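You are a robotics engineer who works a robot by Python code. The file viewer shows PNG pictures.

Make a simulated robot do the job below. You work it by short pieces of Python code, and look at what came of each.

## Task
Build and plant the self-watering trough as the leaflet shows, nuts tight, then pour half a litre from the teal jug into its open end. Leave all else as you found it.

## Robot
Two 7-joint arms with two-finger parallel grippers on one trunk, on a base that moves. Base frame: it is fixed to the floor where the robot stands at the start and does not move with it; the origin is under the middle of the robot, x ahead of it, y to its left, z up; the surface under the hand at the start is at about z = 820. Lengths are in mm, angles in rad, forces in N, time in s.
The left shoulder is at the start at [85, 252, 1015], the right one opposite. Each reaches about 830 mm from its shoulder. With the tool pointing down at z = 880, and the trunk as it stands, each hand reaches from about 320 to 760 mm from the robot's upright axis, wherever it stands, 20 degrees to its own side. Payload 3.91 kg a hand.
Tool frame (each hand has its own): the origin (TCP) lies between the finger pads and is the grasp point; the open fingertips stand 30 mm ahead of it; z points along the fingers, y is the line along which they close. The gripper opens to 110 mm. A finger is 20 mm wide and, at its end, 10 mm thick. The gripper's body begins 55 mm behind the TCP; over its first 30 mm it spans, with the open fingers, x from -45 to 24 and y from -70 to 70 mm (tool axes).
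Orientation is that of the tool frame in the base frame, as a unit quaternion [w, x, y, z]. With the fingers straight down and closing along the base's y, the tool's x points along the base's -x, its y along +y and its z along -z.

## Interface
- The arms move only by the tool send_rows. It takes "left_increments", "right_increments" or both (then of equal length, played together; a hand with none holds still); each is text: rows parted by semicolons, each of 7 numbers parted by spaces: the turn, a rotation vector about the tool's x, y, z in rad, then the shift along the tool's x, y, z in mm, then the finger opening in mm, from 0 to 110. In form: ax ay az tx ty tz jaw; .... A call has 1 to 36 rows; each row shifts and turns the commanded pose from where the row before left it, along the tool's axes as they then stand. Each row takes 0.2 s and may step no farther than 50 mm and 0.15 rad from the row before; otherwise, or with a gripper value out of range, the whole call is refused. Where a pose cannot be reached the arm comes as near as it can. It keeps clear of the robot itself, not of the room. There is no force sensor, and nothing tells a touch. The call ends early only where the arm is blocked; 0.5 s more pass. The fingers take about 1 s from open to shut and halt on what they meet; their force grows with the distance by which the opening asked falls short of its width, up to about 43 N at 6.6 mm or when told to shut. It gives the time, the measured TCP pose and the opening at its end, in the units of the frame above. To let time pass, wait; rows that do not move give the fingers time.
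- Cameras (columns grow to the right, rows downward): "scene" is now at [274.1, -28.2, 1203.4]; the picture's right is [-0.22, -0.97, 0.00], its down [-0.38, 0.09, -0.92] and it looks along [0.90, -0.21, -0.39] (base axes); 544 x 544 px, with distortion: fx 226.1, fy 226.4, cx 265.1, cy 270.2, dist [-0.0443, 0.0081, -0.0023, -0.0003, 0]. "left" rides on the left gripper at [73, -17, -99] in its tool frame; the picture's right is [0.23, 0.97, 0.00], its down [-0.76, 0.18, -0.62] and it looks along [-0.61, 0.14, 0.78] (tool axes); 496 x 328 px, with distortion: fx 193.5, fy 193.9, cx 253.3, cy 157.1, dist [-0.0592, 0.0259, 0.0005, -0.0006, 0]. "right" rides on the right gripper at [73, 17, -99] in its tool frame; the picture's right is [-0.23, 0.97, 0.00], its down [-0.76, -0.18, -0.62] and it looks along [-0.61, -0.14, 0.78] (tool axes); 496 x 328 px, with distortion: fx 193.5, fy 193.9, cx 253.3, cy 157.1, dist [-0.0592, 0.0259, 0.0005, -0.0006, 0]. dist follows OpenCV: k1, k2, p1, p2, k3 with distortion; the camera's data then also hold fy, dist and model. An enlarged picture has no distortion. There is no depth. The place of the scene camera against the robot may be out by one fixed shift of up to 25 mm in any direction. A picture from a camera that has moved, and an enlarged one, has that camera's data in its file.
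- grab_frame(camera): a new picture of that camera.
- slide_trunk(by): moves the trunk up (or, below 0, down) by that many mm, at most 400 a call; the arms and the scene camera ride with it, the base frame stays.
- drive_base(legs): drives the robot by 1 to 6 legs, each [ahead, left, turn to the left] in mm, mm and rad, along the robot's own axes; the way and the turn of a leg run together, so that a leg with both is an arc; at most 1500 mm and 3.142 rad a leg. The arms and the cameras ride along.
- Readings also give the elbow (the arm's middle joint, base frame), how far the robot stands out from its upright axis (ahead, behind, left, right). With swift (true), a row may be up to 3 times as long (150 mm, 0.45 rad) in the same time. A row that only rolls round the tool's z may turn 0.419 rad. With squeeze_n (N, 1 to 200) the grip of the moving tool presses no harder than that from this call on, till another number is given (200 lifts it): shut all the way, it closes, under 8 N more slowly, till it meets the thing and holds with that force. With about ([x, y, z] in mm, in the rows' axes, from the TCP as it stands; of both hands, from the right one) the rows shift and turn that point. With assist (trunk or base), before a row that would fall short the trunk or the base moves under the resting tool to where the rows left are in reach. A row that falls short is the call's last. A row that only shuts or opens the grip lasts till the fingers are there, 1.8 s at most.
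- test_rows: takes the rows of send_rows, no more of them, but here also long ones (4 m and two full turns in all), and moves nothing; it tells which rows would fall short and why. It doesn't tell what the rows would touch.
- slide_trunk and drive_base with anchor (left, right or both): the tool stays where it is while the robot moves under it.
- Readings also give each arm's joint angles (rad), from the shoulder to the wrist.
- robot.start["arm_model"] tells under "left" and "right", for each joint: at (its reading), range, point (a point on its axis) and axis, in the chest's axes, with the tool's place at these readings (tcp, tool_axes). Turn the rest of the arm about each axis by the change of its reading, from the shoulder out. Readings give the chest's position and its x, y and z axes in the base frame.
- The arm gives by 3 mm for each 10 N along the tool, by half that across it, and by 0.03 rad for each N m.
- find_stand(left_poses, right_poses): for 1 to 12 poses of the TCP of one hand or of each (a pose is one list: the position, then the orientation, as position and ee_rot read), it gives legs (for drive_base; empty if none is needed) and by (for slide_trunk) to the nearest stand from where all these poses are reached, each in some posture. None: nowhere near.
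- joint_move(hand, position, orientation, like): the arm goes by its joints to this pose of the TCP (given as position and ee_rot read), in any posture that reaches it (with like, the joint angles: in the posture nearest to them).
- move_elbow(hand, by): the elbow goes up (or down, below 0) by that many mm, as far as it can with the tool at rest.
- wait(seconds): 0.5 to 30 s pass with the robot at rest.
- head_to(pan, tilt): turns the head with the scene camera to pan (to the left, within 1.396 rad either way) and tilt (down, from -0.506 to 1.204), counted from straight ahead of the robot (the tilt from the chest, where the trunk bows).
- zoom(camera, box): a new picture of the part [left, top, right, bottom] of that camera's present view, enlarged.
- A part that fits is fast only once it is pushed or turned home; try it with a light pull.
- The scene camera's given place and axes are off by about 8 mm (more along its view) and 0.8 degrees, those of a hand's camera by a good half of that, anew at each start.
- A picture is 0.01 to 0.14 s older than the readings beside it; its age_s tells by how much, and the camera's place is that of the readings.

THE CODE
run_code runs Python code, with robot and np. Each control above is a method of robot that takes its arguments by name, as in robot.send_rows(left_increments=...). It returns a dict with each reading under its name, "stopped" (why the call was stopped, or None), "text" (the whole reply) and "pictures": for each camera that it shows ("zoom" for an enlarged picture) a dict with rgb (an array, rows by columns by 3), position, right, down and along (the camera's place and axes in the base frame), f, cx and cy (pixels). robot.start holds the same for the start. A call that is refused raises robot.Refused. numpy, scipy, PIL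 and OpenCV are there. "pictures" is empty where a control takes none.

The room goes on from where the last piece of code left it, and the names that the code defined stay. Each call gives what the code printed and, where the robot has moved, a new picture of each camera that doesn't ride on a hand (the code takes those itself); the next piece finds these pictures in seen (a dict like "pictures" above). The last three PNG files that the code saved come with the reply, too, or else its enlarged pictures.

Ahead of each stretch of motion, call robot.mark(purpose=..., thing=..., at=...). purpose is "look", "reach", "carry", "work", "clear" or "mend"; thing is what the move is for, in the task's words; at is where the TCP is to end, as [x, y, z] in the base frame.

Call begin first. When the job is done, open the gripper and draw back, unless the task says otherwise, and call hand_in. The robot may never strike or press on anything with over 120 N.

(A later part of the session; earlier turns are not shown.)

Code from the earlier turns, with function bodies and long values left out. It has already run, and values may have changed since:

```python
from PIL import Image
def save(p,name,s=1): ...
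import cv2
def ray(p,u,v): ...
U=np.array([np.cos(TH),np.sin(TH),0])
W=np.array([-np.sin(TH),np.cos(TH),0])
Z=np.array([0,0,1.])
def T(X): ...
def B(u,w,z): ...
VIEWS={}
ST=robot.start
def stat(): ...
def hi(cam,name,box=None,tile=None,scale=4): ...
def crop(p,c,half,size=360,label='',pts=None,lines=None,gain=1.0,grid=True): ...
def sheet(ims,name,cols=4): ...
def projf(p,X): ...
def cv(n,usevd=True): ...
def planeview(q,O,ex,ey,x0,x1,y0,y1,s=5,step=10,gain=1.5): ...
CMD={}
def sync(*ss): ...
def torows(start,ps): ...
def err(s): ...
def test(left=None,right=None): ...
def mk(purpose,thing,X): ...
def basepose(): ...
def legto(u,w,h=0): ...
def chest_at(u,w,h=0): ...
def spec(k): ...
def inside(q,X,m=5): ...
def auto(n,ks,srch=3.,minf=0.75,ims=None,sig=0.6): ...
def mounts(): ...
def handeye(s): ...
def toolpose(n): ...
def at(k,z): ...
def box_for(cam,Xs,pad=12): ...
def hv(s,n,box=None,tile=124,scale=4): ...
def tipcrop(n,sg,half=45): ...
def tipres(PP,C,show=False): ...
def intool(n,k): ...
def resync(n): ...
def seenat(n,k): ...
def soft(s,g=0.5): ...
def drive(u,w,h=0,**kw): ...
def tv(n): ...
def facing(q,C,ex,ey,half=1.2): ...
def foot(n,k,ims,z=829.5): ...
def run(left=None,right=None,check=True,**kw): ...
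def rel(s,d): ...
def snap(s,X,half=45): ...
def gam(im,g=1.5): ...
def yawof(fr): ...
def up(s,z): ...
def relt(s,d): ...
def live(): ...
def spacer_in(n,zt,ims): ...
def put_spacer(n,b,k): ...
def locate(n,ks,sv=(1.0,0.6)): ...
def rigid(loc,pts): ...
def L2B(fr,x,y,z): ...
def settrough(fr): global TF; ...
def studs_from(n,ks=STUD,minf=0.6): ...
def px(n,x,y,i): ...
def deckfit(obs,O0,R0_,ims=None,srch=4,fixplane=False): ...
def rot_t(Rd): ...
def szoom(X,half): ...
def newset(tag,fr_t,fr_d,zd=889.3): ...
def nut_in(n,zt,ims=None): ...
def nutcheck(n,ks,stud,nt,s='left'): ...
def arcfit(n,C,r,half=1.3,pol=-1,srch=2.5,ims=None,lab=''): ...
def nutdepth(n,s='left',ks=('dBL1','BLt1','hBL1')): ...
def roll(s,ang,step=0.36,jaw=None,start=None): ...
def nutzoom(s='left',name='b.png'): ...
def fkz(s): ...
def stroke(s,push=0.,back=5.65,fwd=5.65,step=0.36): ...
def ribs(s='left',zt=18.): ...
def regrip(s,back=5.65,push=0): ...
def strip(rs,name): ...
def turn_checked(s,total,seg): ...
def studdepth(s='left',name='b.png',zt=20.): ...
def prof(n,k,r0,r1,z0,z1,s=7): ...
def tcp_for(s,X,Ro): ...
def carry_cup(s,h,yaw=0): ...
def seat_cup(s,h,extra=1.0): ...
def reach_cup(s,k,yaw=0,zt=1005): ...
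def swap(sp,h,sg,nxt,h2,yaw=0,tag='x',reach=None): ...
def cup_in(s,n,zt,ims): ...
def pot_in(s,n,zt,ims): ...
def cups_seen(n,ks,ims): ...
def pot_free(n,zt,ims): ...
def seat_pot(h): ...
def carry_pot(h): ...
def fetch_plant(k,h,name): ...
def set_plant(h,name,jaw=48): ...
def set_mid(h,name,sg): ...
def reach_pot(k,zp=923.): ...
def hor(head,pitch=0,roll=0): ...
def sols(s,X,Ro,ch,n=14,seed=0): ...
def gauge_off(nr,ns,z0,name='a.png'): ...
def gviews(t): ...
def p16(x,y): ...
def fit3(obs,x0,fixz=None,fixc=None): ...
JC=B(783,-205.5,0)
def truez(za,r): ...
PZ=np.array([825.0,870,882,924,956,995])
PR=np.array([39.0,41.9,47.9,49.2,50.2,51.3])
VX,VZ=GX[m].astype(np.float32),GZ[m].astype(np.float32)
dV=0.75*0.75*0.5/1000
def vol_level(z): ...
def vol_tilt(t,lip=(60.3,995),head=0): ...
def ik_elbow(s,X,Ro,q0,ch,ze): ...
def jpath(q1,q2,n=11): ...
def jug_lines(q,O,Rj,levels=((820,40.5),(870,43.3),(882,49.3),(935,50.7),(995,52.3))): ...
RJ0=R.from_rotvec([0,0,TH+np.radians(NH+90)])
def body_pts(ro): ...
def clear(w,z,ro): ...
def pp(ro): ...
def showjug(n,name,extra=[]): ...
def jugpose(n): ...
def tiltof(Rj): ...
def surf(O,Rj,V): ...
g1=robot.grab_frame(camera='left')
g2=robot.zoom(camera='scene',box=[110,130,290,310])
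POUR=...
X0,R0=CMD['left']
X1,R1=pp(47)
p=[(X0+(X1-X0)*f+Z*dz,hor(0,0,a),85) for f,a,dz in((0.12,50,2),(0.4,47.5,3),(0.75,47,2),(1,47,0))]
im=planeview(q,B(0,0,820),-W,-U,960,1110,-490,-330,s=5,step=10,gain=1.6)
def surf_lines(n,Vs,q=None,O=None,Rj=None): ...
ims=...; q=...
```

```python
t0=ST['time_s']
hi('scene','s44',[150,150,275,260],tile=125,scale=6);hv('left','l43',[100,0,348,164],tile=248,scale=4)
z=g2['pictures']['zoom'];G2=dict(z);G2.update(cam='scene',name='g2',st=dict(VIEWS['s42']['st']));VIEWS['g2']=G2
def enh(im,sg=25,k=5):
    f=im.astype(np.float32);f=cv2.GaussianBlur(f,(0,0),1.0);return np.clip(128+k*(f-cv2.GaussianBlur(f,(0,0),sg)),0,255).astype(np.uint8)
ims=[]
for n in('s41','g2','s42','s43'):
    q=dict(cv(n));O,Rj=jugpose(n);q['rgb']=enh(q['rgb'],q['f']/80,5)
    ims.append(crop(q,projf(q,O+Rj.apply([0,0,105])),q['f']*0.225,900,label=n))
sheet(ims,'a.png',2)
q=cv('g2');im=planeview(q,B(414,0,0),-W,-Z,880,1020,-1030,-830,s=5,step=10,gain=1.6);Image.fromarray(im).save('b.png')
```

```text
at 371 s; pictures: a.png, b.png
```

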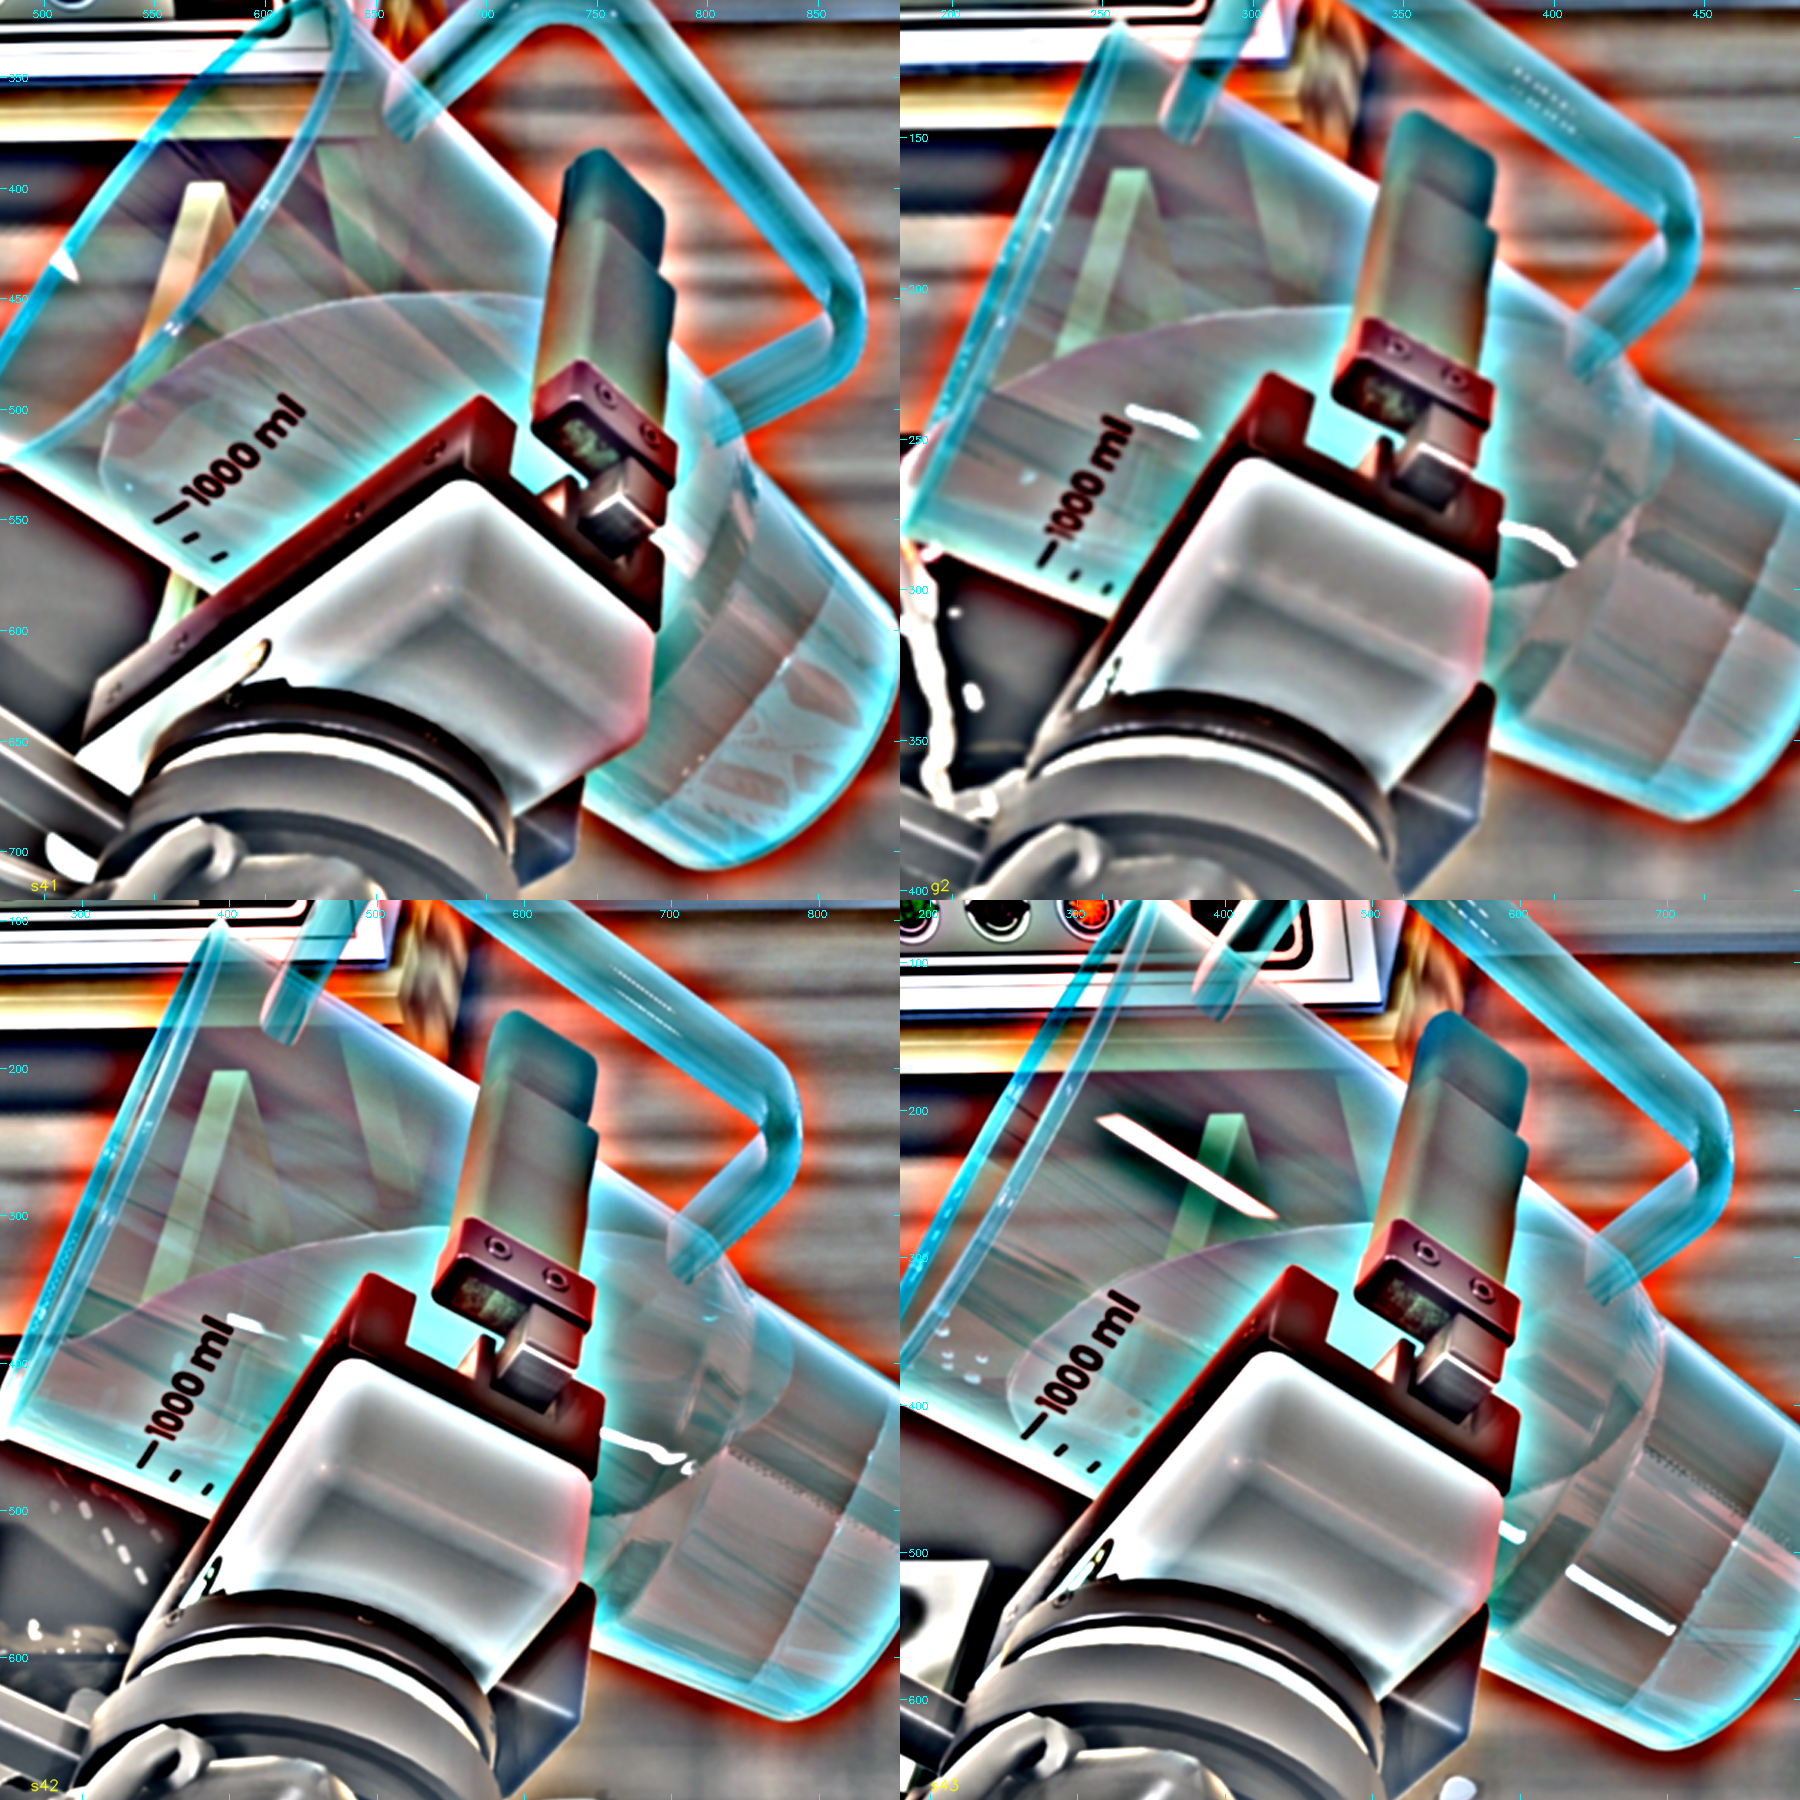

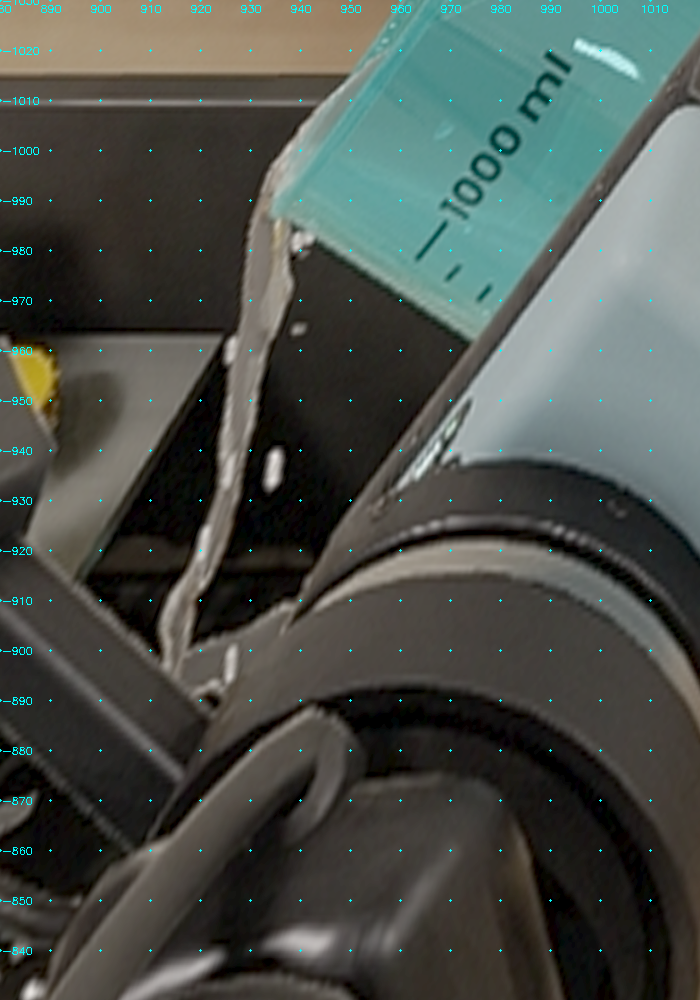

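```python
ims=[]
for n in('s41','g2','s42','s43','l42','l35'):
    q=cv(n);O,Rj=jugpose(n) if n!='l35' else (JC+Z*820,RJ0)
    L=O+Rj.apply([61,0,176]);c=projf(q,L)
    ims.append(crop(q,c+np.array([0.05,-0.03 if n[0]!='l' else 0.05])*q['f'],q['f']*(0.13 if n[0]!='l' else 0.25),600,label=n,pts=[(c,(255,0,0))],lines=jug_lines(q,O,Rj,((996,52.3),)),gain=1.3))
    print(n,T(L),T(q['position']))
sheet(ims,'a.png',3)
```

```text
s41 [ 415.  -952.4 1030.4] [   79.9 -1129.9  1287.7]
g2 [ 413.5 -946.  1003.9] [   79.9 -1129.9  1287.7]
s42 [ 413.5 -946.  1003.9] [   79.8 -1129.9  1287.7]
s43 [ 414.1 -927.6 1026.1] [   79.6 -1129.9  1288.3]
l42 [ 414.6 -927.1 1026.4] [ 317.8 -948.2 1063.6]
l35 [ 732.4 -171.4  996. ] [ 673.  -333.  1002.9]
at 371 s; pictures: a.png
```

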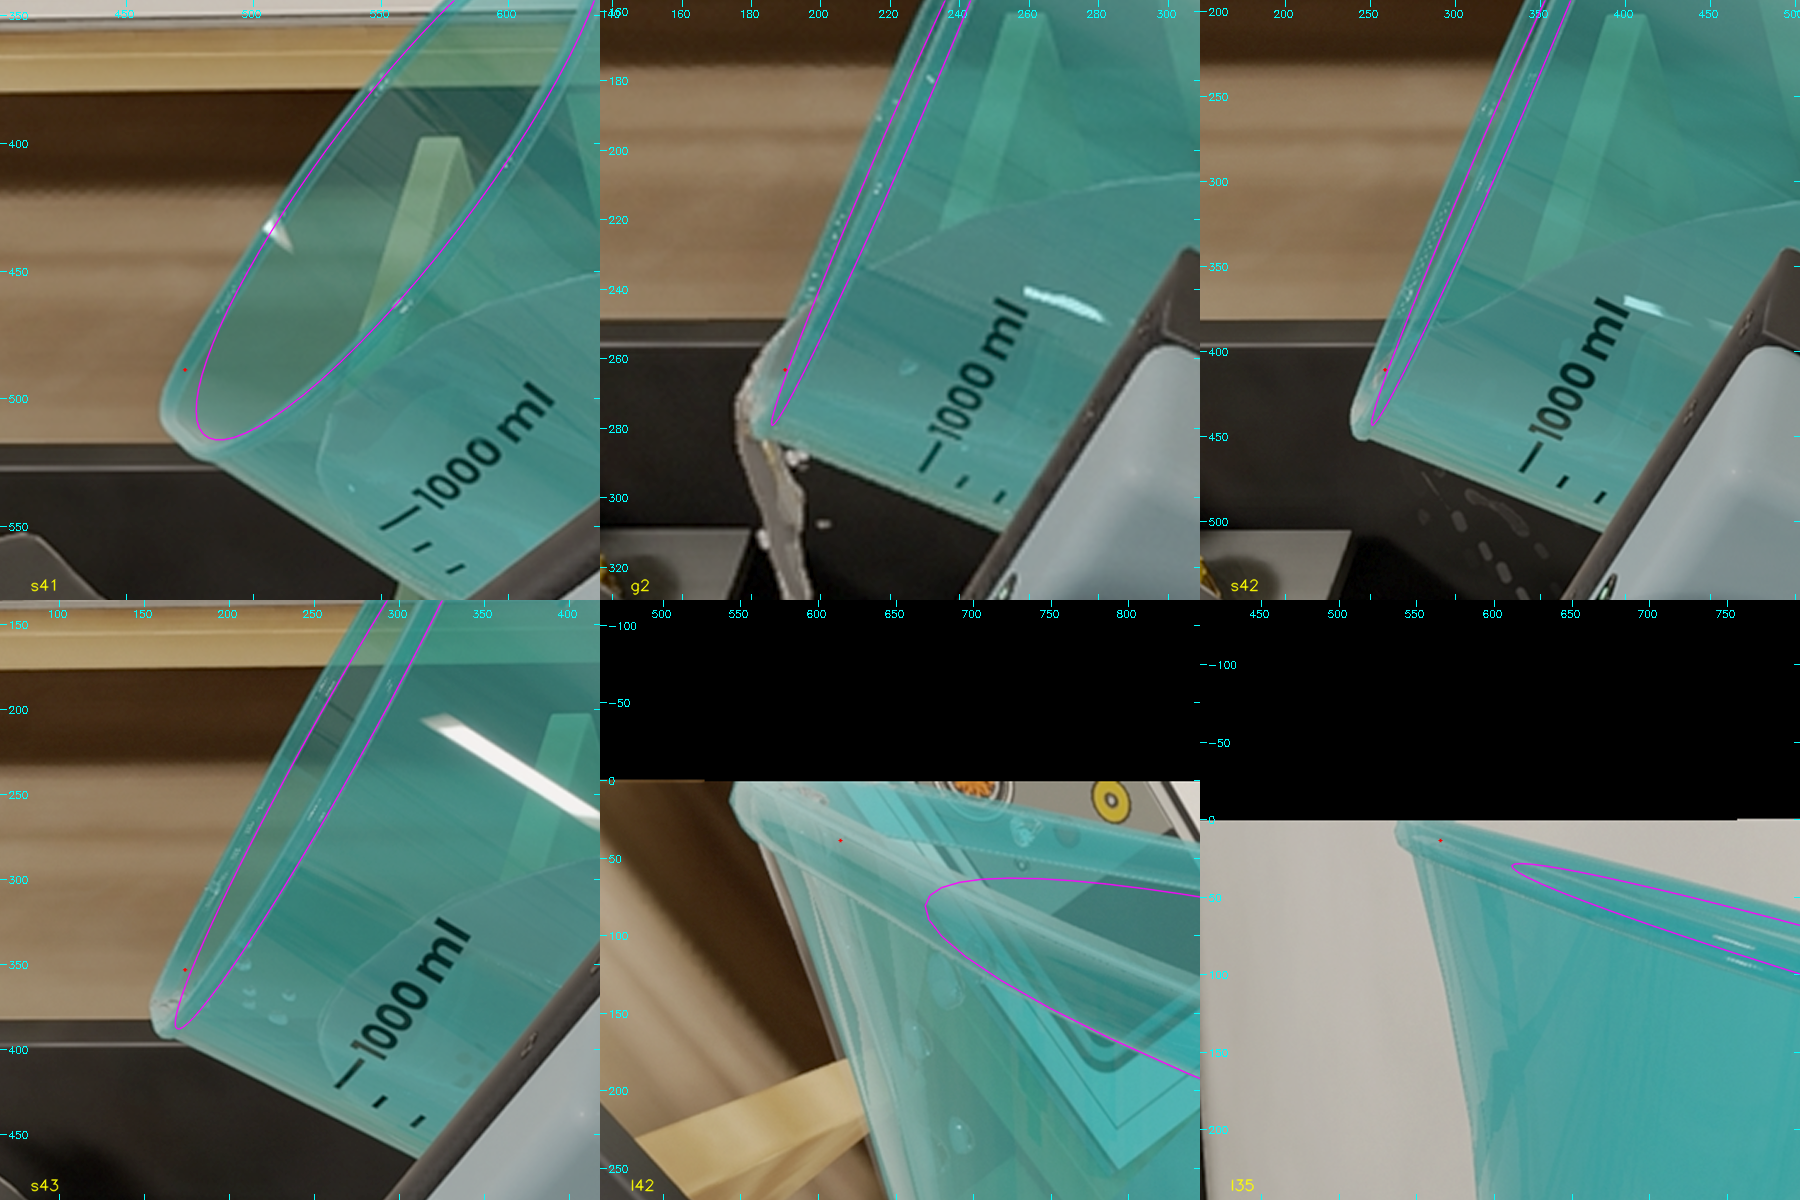

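```python
def rin(z,phi,dl=0):
    g=np.clip(np.cos(np.clip(np.abs(phi)/np.radians(42),0,1)*np.pi/2),0,1)**2
    return np.interp(z,PZ,PR)+9.5*g*np.clip((z-962)/34,0,1.1)**1.3-dl
def wallhit(q,O,Rj,px,far,dl=0):
    o,d=ray(q,*px);oj=Rj.inv().apply(o-O);dj=Rj.inv().apply(d);dj=dj/np.linalg.norm(dj)
    s=np.arange(20,700,0.05);P=oj+s[:,None]*dj
    ins=(np.hypot(P[:,0],P[:,1])<rin(P[:,2]+820,np.arctan2(P[:,1],P[:,0]),dl))&(P[:,2]+820>PZ[0])&(P[:,2]<177)
    i=np.where(ins)[0]
    if not len(i): return None
    return P[i[-1] if far else i[0]]
def volat(Rj,Pj):
    t=np.radians(tiltof(Rj));h=Rj.apply(Pj)[2]+820*np.cos(t)
    return (VZ*np.cos(t)-VX*np.sin(t)<h).sum()*dV
CL={'s41':([(200,345),(300,310),(380,296),(460,292),(530,297)],[]),
'g2':([(100,390),(200,342),(300,318),(400,307),(450,307)],[(620,588),(680,562)]),
's42':([(110,430),(200,378),(300,344),(400,328),(450,326),(640,337)],[(600,616),(680,588)]),
's43':([(200,385),(300,347),(400,328),(470,323)],[(610,610),(680,580)])}
for n,(F,N) in CL.items():
    q=cv(n);O,Rj=jugpose(n);c=projf(q,O+Rj.apply([0,0,105]));k=0.45*q['f']/900
    for dl in(0,1,2):
        f=lambda L,far:[round(volat(Rj,P)) if P is not None else None for P in[wallhit(q,O,Rj,c+(np.array(p)-450)*k,far,dl) for p in L]]
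        print(n,dl,f(F,True),f(N,False))
ims=[]
for n in('l40','l43'):
    q=dict(cv(n));O,Rj=jugpose(n);q['rgb']=enh(q['rgb'],14,5)
    ims.append(crop(q,projf(q,O+Rj.apply([22,0,130])),q['f']*0.45,900,label=n))
q=dict(cv('s44'));O,Rj=jugpose('s44');q['rgb']=enh(q['rgb'],q['f']/80,5);ims.append(crop(q,projf(q,O+Rj.apply([0,0,105])),q['f']*0.225,900,label='s44'))
sheet(ims,'a.png',2)
```

```text
s41 0 [678, 671, 667, 666, 665] []
s41 1 [684, 676, 673, 673, 673] []
s41 2 [690, 682, 679, 679, 682] []
g2 0 [617, 644, 646, 645, 640] [653, 670]
g2 1 [624, 651, 653, 653, 648] [644, 662]
g2 2 [631, 658, 660, 661, 657] [634, 653]
s42 0 [548, 574, 583, 586, 582, 577] [594, 616]
s42 1 [556, 582, 591, 594, 590, 590] [584, 607]
s42 2 [563, 589, 598, 602, 598, 605] [574, 597]
s43 0 [594, 593, 591, 589] [585, 598]
s43 1 [601, 599, 597, 596] [577, 590]
s43 2 [607, 605, 604, 603] [569, 582]
at 371 s; pictures: a.png
```

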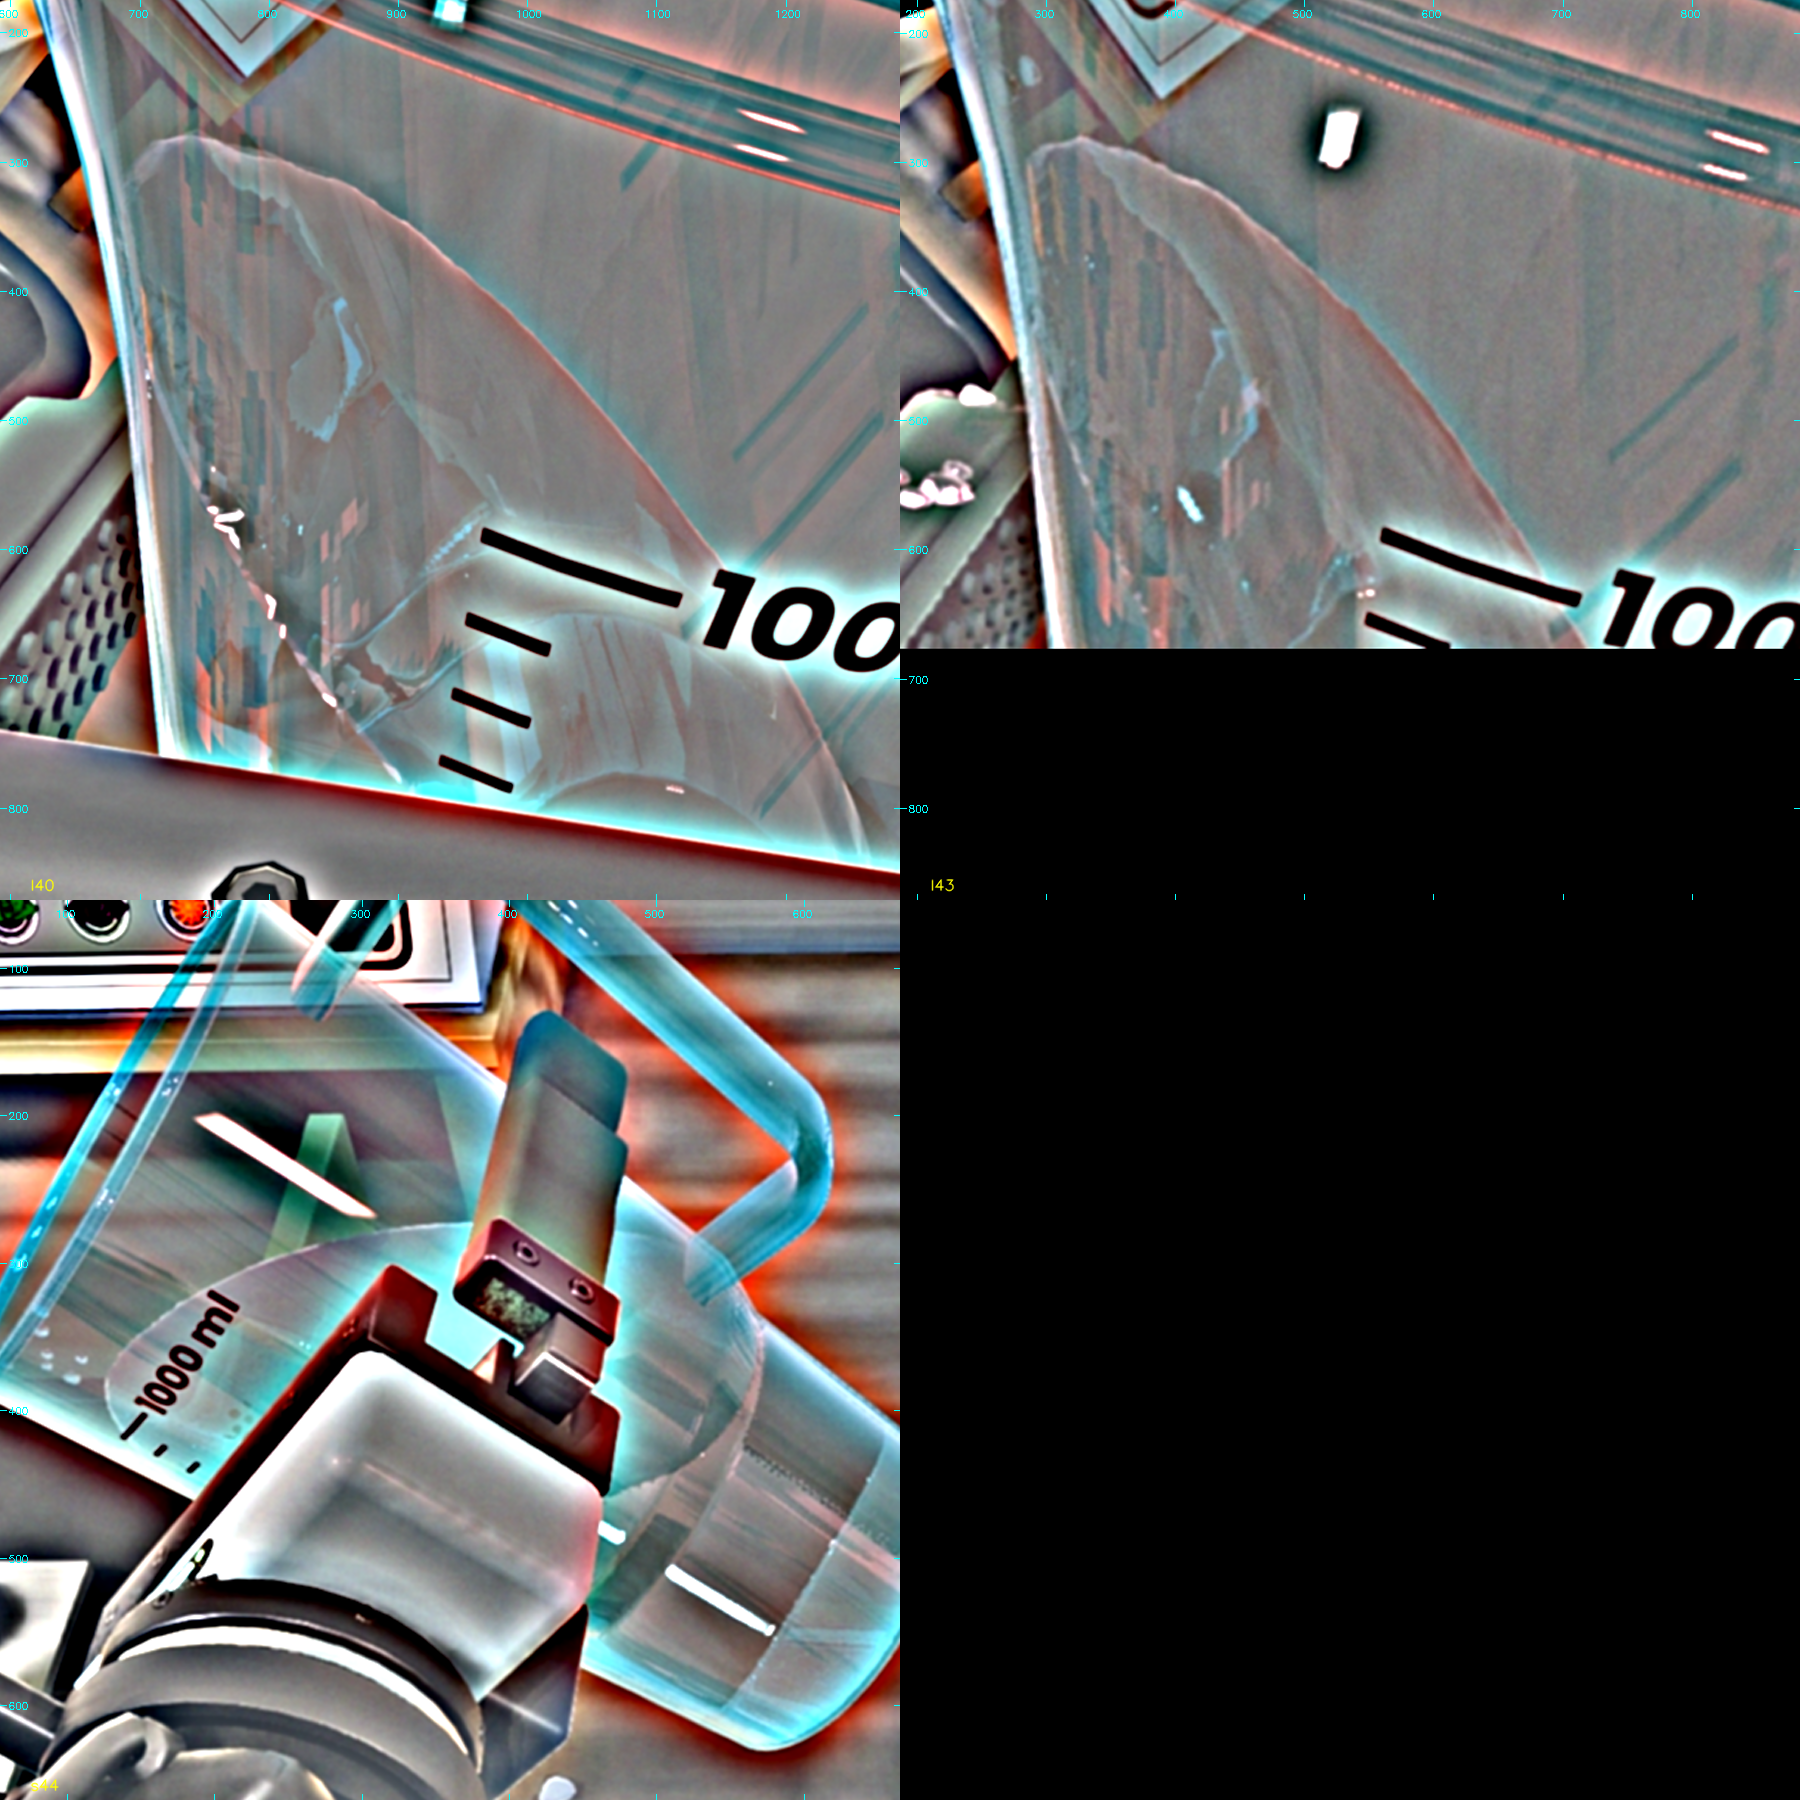

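```python
CL2={'l40':([(300,170),(400,222),(500,305),(600,412),(700,540),(820,740),(862,850)],[(200,490),(270,605),(330,700),(400,775)]),
'l43':([(300,185),(400,262),(500,360),(600,500)],[(195,500)])}
for n,(F,N) in CL2.items():
    q=cv(n);O,Rj=jugpose(n);c=projf(q,O+Rj.apply([22,0,130]));k=0.9*q['f']/900
    for dl in(0,1):
        f=lambda L,far:[round(volat(Rj,P)) if P is not None else None for P in[wallhit(q,O,Rj,c+(np.array(p)-450)*k,far,dl) for p in L]]
        print(n,dl,f(F,True),f(N,False))
ims=[]
for n in('l35','l39'):
    q=dict(cv(n));O,Rj=jugpose(n) if n!='l35' else (JC+Z*820,RJ0);q['rgb']=enh(q['rgb'],14,4)
    c=projf(q,O+Rj.apply([0,0,115]));ims.append(crop(q,c,q['f']*0.45,900,label=n,lines=surf_lines(n,[699],q,O,Rj)))
q=dict(cv('s40'));O,Rj=jugpose('s40');q['rgb']=enh(q['rgb'],14,4);ims.append(crop(q,projf(q,O+Rj.apply([0,0,115])),q['f']*0.3,900,label='s40',lines=surf_lines(n,[699,668],q,O,Rj)+jug_lines(q,O,Rj,((996,52.3),(820,40.5)))))
q=dict(cv('s41'));O,Rj=jugpose('s41');ims.append(crop(q,projf(q,O+Rj.apply([0,0,90])),q['f']*0.27,900,label='s41',lines=jug_lines(q,O,Rj,((996,52.3),(820,40.5),(971.8,51.5)))))
sheet(ims,'a.png',2)
```

```text
l40 0 [684, 691, 692, 691, 695, 708, 713] [663, 676, 672, 684]
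l40 1 [690, 695, 695, 694, 698, 712, 720] [643, 663, 661, 673]
l43 0 [588, 591, 604, 606] [571]
l43 1 [594, 596, 608, 609] [547]
at 371 s; pictures: a.png
```

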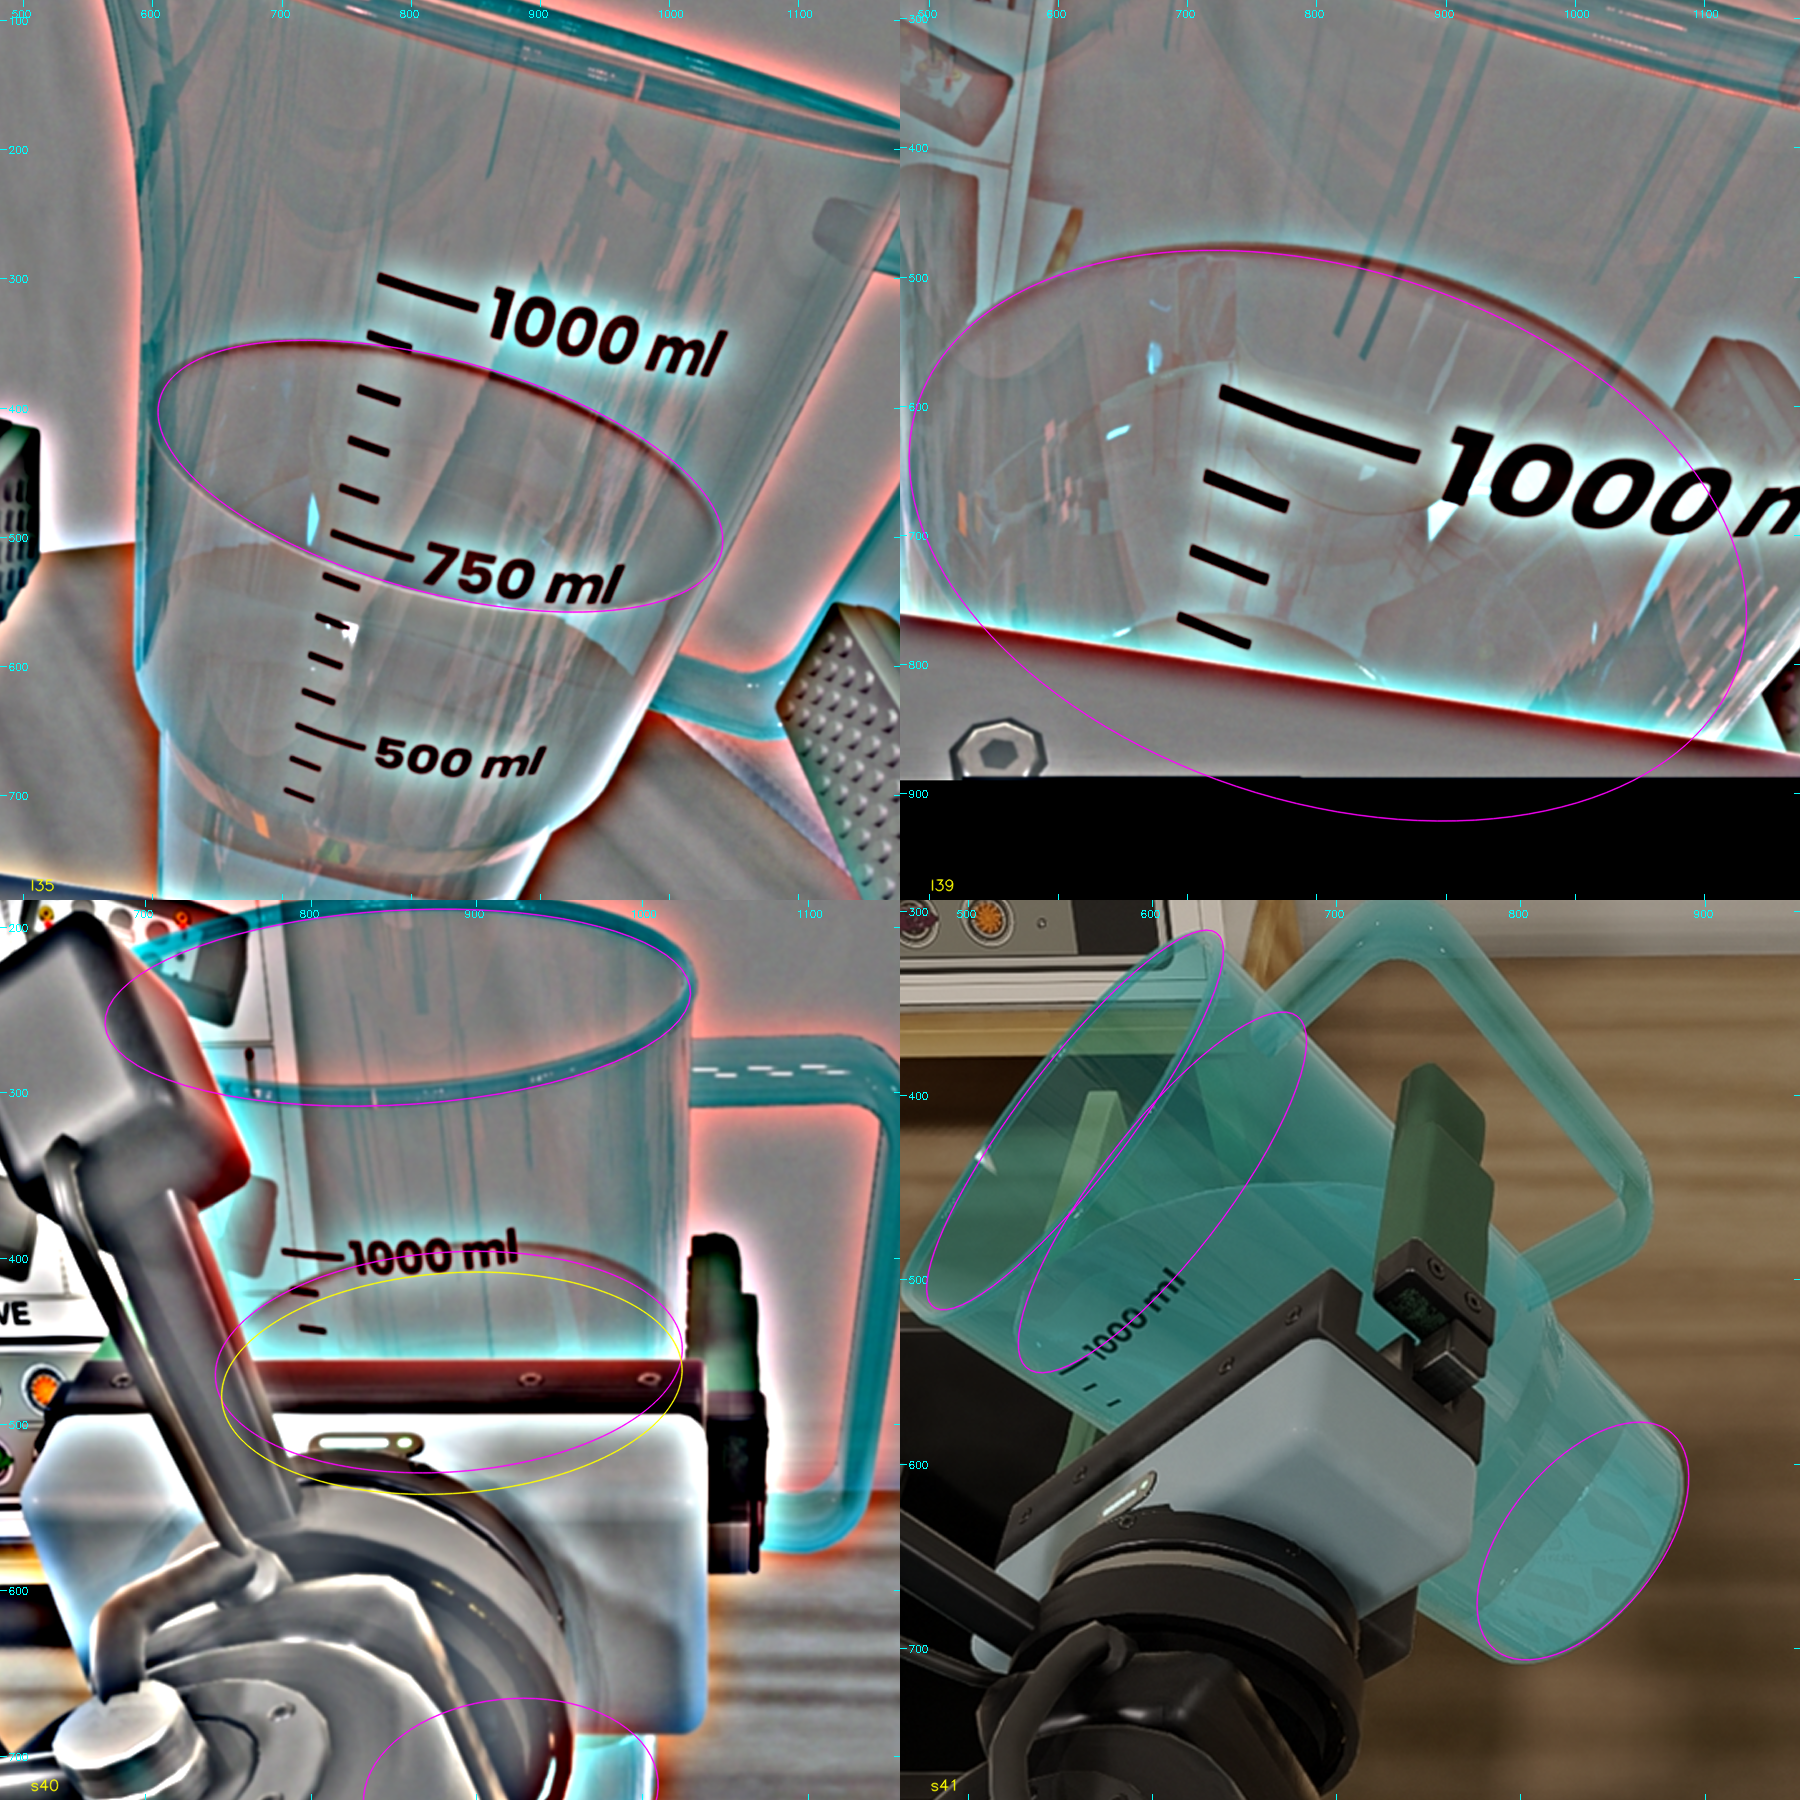

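```python
from scipy.optimize import least_squares
_ts=np.arange(30,92,1.0);_sub=slice(None,None,7);_Vg=np.linspace(20,740,73);_H=[]
for t_ in np.radians(_ts):
    hs=np.sort((VZ*np.cos(t_)-VX*np.sin(t_))[_sub]);_H.append(hs[(_Vg/dV/7).astype(int)])
_H=np.array(_H)
from scipy.interpolate import RectBivariateSpline
HS=RectBivariateSpline(_ts,_Vg,_H,kx=1,ky=1)
def rim(width=42,S=9.5):
    ph=np.linspace(-1.5,1.5,301);r=51.3+S*np.cos(np.clip(np.abs(ph)/np.radians(width),0,1)*np.pi/2)**2
    x,y=r*np.cos(ph),r*np.sin(ph);return x,np.abs(np.gradient(y))
def flow(t,V,par):
    x,dy=par['rim'];a=np.radians(t);h=HS(t,V)[0,0]-(997*np.cos(a)-x*np.sin(a))-par['h0']
    return par['Cd']*2/3*np.sqrt(2*9810)*(np.maximum(h,0)**1.5*dy).sum()/1000,h.max()+par['h0']
def sim(tt,aa,V,par,dt=0.02):
    out=[]
    for t in np.arange(tt[0],tt[-1],dt):
        a=np.interp(t,tt,aa);Q,h=flow(a,V,par);V-=Q*dt;out.append((t,a,V,Q,h))
    return np.array(out)
PARS=[]
for width,V0,Vg2,Vf in((42,686,648,590),(30,686,648,590),(55,686,648,590),(42,690,658,592),(42,680,638,588)):
    def res(x):
        o=sim([0,1.2,5.6,15.2],[38.9,43.9,53.95,53.95],V0,dict(rim=rim(width),Cd=x[0],h0=x[1]),0.05)
        return [np.interp(6.15,o[:,0],o[:,2])-Vg2,o[-1,2]-Vf]
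    s=least_squares(res,[0.6,0],diff_step=None,x_scale=[0.1,0.5]);par=dict(rim=rim(width),Cd=s.x[0],h0=s.x[1]);PARS.append(par)
    o=sim([0,1.2,5.6,15.2],[38.9,43.9,53.95,53.95],V0,par,0.05)
    print(width,V0,np.round(s.x,2).tolist(),np.round(s.fun,1),'Q(t)',[(round(r_[0],1),round(r_[3],1)) for r_ in o[40::24].tolist()])
```

```text
42 686 [0.37, -0.28] [0. 0.] Q(t) [(2.0, 0.0), (3.2, 1.7), (4.4, 10.7), (5.6, 21.8), (6.8, 13.9), (8.0, 9.6), (9.2, 7.1), (10.4, 5.4), (11.6, 4.3), (12.8, 3.4), (14.0, 2.8)]
30 686 [0.46, -0.3] [-0. -0.] Q(t) [(2.0, 0.0), (3.2, 1.7), (4.4, 10.7), (5.6, 21.8), (6.8, 13.9), (8.0, 9.6), (9.2, 7.1), (10.4, 5.4), (11.6, 4.3), (12.8, 3.4), (14.0, 2.8)]
55 686 [0.33, -0.26] [ 0. -0.] Q(t) [(2.0, 0.0), (3.2, 1.7), (4.4, 10.7), (5.6, 21.8), (6.8, 13.9), (8.0, 9.6), (9.2, 7.1), (10.4, 5.4), (11.6, 4.3), (12.8, 3.4), (14.0, 2.8)]
42 690 [0.12, -3.57] [0. 0.] Q(t) [(2.0, 0.4), (3.2, 3.5), (4.4, 8.8), (5.6, 15.1), (6.8, 12.1), (8.0, 9.9), (9.2, 8.2), (10.4, 6.9), (11.6, 5.9), (12.8, 5.1), (14.0, 4.5)]
42 680 [0.68, 0.62] [0. 0.] Q(t) [(2.0, 0.0), (3.2, 0.4), (4.4, 11.7), (5.6, 26.2), (6.8, 13.9), (8.0, 8.5), (9.2, 5.8), (10.4, 4.2), (11.6, 3.2), (12.8, 2.5), (14.0, 2.0)]
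at 371 s; pictures: none, as the robot has not moved
```

```python
def profile(top,nr,start=(50,54.5,58.5,61),holdn=0):
    up_=np.r_[start,np.linspace(start[-1],top,nr+1)[1:],[top]*holdn]
    return np.r_[up_,top-4,top-11,top-17,top-20,top-21]
def simrows(an,V,par,a0=47):
    tt=np.arange(len(an)+1)*0.2;return sim(np.r_[tt,tt[-1]+1],np.r_[a0,an,an[-1]],V,par)
for top,nr,hn in((74,27,0),(76,27,0),(78,27,0),(80,27,0),(76,22,5),(78,22,5)):
    an=profile(top,nr,holdn=hn);o=[simrows(an,590,p_) for p_ in(PARS[0],PARS[4],PARS[3])]
    print(top,nr,hn,len(an),'V',[round(a[-1,2]) for a in o],'Qmax',[round(a[:,3].max()) for a in o],'low',[round((a[:,3]*(a[:,3]<15)).sum()*0.02,1) for a in o],'Q',np.round(o[0][::25,3]).tolist(),'hmax',round(o[0][:,4].max(),1))
```

```text
74 27 0 36 V [259, 221, 344] Qmax [61, 79, 53] low [np.float64(1.7), np.float64(1.4), np.float64(3.0)] Q [0.0, 14.0, 53.0, 53.0, 55.0, 57.0, 58.0, 59.0, 60.0, 61.0, 61.0, 60.0, 60.0, 0.0, 0.0, 0.0, 0.0] hmax 14.1
76 27 0 36 V [223, 183, 317] Qmax [69, 79, 61] low [np.float64(1.7), np.float64(1.3), np.float64(2.8)] Q [0.0, 14.0, 54.0, 56.0, 59.0, 62.0, 65.0, 67.0, 68.0, 69.0, 69.0, 69.0, 68.0, 0.0, 0.0, 0.0, 0.0] hmax 15.1
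78 27 0 36 V [188, 146, 289] Qmax [77, 81, 69] low [np.float64(1.8), np.float64(1.2), np.float64(2.9)] Q [0.0, 14.0, 54.0, 59.0, 64.0, 69.0, 72.0, 75.0, 76.0, 77.0, 77.0, 76.0, 75.0, 1.0, 0.0, 0.0, 0.0] hmax 16.0
80 27 0 36 V [153, 110, 260] Qmax [85, 89, 76] low [np.float64(1.7), np.float64(1.3), np.float64(3.0)] Q [0.0, 14.0, 55.0, 62.0, 69.0, 75.0, 80.0, 83.0, 85.0, 85.0, 85.0, 84.0, 81.0, 2.0, 0.0, 0.0, 0.0] hmax 16.9
76 22 5 36 V [189, 150, 287] Qmax [83, 87, 70] low [np.float64(2.1), np.float64(1.5), np.float64(2.9)] Q [0.0, 14.0, 55.0, 61.0, 68.0, 73.0, 77.0, 80.0, 82.0, 83.0, 83.0, 67.0, 49.0, 0.0, 0.0, 0.0, 0.0] hmax 16.6
78 22 5 36 V [150, 111, 255] Qmax [93, 97, 79] low [np.float64(1.9), np.float64(1.5), np.float64(2.9)] Q [0.0, 14.0, 56.0, 65.0, 74.0, 81.0, 87.0, 90.0, 92.0, 93.0, 92.0, 73.0, 52.0, 0.0, 0.0, 0.0, 0.0] hmax 17.6
at 371 s; pictures: none, as the robot has not moved
```

```python
def profile2(top): return np.r_[49,51,57,61.5,62.5,np.linspace(62.5,top,26)[1:],top-6,top-14,top-21.5,top-27.5,top-31,top-32]
PM=dict(rim=rim(42),Cd=0.5,h0=0.15);PC=dict(rim=rim(42),Cd=0.577,h0=0.4)
for top in(75.5,76,76.5,77):
    an=profile2(top);o=[simrows(an,590,p_) for p_ in(PARS[0],PM,PC,PARS[4])]
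    print(top,len(an),'V',[round(a[-1,2]) for a in o],'Qmax',[round(a[:,3].max()) for a in o],'low',[round(float((a[:,3]*(a[:,3]<15)).sum()*0.02),1) for a in o],'Q',np.round(o[1][::25,3]).tolist())
an=profile2(76.5)
lipw=np.r_[-927,-927,-927,-929,-933,-937,[-939]*21,-938,-937,-935,-931,-928,-927,-927,-928,-928]
print(len(lipw))
def pose_lip(a,lw):
    c,s=np.cos(np.radians(a)),np.sin(np.radians(a));w=lw-(61*c+60*s);z=1012.
    while min(clear(w,z,a)[:2])<13: z+=0.5
    return w,z
rows=[pose_lip(a,l) for a,l in zip(an,lipw)]
print([(round(a,1),round(float(w)),z) for a,(w,z) in zip(an.tolist(),rows)])
p=[(B(413,w,z),hor(0,0,a),85) for a,(w,z) in zip(an,rows)]
print(test(left=p),err('left'))
```

```text
75.5 36 V [233, 211, 202, 193] Qmax [67, 81, 88, 97] low [1.5, 1.2, 1.0, 1.2] Q [0.0, 2.0, 81.0, 75.0, 73.0, 71.0, 70.0, 69.0, 68.0, 67.0, 66.0, 65.0, 63.0, 0.0, 0.0, 0.0, 0.0]
76 36 V [224, 202, 193, 184] Qmax [69, 81, 88, 97] low [1.3, 1.0, 1.1, 0.9] Q [0.0, 2.0, 81.0, 76.0, 74.0, 73.0, 72.0, 71.0, 71.0, 70.0, 68.0, 67.0, 65.0, 0.0, 0.0, 0.0, 0.0]
76.5 36 V [215, 193, 184, 174] Qmax [71, 81, 88, 97] low [1.3, 1.0, 1.1, 1.0] Q [0.0, 2.0, 81.0, 77.0, 75.0, 74.0, 74.0, 73.0, 73.0, 72.0, 70.0, 69.0, 67.0, 0.0, 0.0, 0.0, 0.0]
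77 36 V [207, 184, 175, 165] Qmax [73, 81, 88, 97] low [1.4, 1.1, 1.2, 1.0] Q [0.0, 2.0, 81.0, 78.0, 76.0, 76.0, 76.0, 76.0, 75.0, 74.0, 73.0, 71.0, 69.0, 0.0, 0.0, 0.0, 0.0]
36
[(49.0, -1012, 1029.0), (51.0, -1012, 1027.5), (57.0, -1011, 1024.0), (61.5, -1011, 1021.5), (62.5, -1014, 1019.5), (63.1, -1018, 1017.5), (63.6, -1020, 1016.5), (64.2, -1020, 1016.5), (64.7, -1019, 1016.5), (65.3, -1019, 1016.5), (65.9, -1019, 1017.0), (66.4, -1018, 1017.0), (67.0, -1018, 1017.0), (67.5, -1018, 1017.0), (68.1, -1017, 1017.0), (68.7, -1017, 1017.5), (69.2, -1017, 1017.5), (69.8, -1016, 1017.5), (70.3, -1016, 1017.5), (70.9, -1016, 1018.0), (71.5, -1015, 1018.0), (72.0, -1015, 1018.0), (72.6, -1015, 1018.0), (73.1, -1014, 1018.5), (73.7, -1014, 1018.5), (74.3, -1013, 1018.5), (74.8, -1013, 1018.5), (75.4, -1011, 1019.0), (75.9, -1010, 1019.5), (76.5, -1008, 1020.0), (70.5, -1008, 1020.5), (62.5, -1009, 1022.0), (55.0, -1011, 1025.0), (49.0, -1012, 1029.0), (45.5, -1014, 1031.0), (44.5, -1014, 1032.0)]
every row is in reach (array([-0.8, -0.8, -0.1]), array([ 3.1, -2.4, -1.4]))
at 373 s; pictures: scene
```

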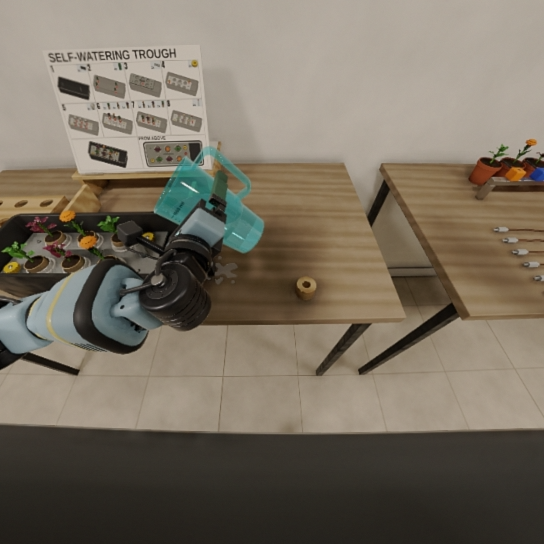

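```python
top=76.7
an=np.r_[49,51,56.5,60.5,61.7,np.linspace(61.7,top,26)[1:],top-6,top-14,top-21.5,top-27.5,top-31,top-32]
lipw=np.r_[-927,-927,-929,-934,-938,-939,[-939]*21,-939,-938,-936,-932,-928,-927,-927,-928,-928]
print([round(simrows(an,590,p_)[-1,2]) for p_ in(PARS[0],PM,PC,PARS[4])])
rows=[pose_lip(a,l) for a,l in zip(an,lipw)]
p=[(B(413,w,z),hor(0,0,a),85) for a,(w,z) in zip(an,rows)]
mk('work','teal jug',p[-1][0])
tq=ST['time_s']
r=run(left=p,check=False)
g3=robot.zoom(camera='scene',box=[110,130,290,310]);g4=robot.grab_frame(camera='left')
Image.fromarray(g3['pictures']['zoom']['rgb']).resize((1088,1088),Image.LANCZOS).save('e.png')
Image.fromarray(g4['pictures']['left']['rgb']).resize((1240,820),Image.LANCZOS).save('f.png')
```

```text
[217, 194, 185, 174]
t380.9 left 36 rows [  411.7 -1014.   1030.7] err [-1.3 -0.4 -0.8] [9.6 1.5 0.6] open 101.3 [1.344, 0.579, -1.321, 2.238, -0.51, -1.534, -1.014]
at 381 s; pictures: scene, e.png, f.png
```

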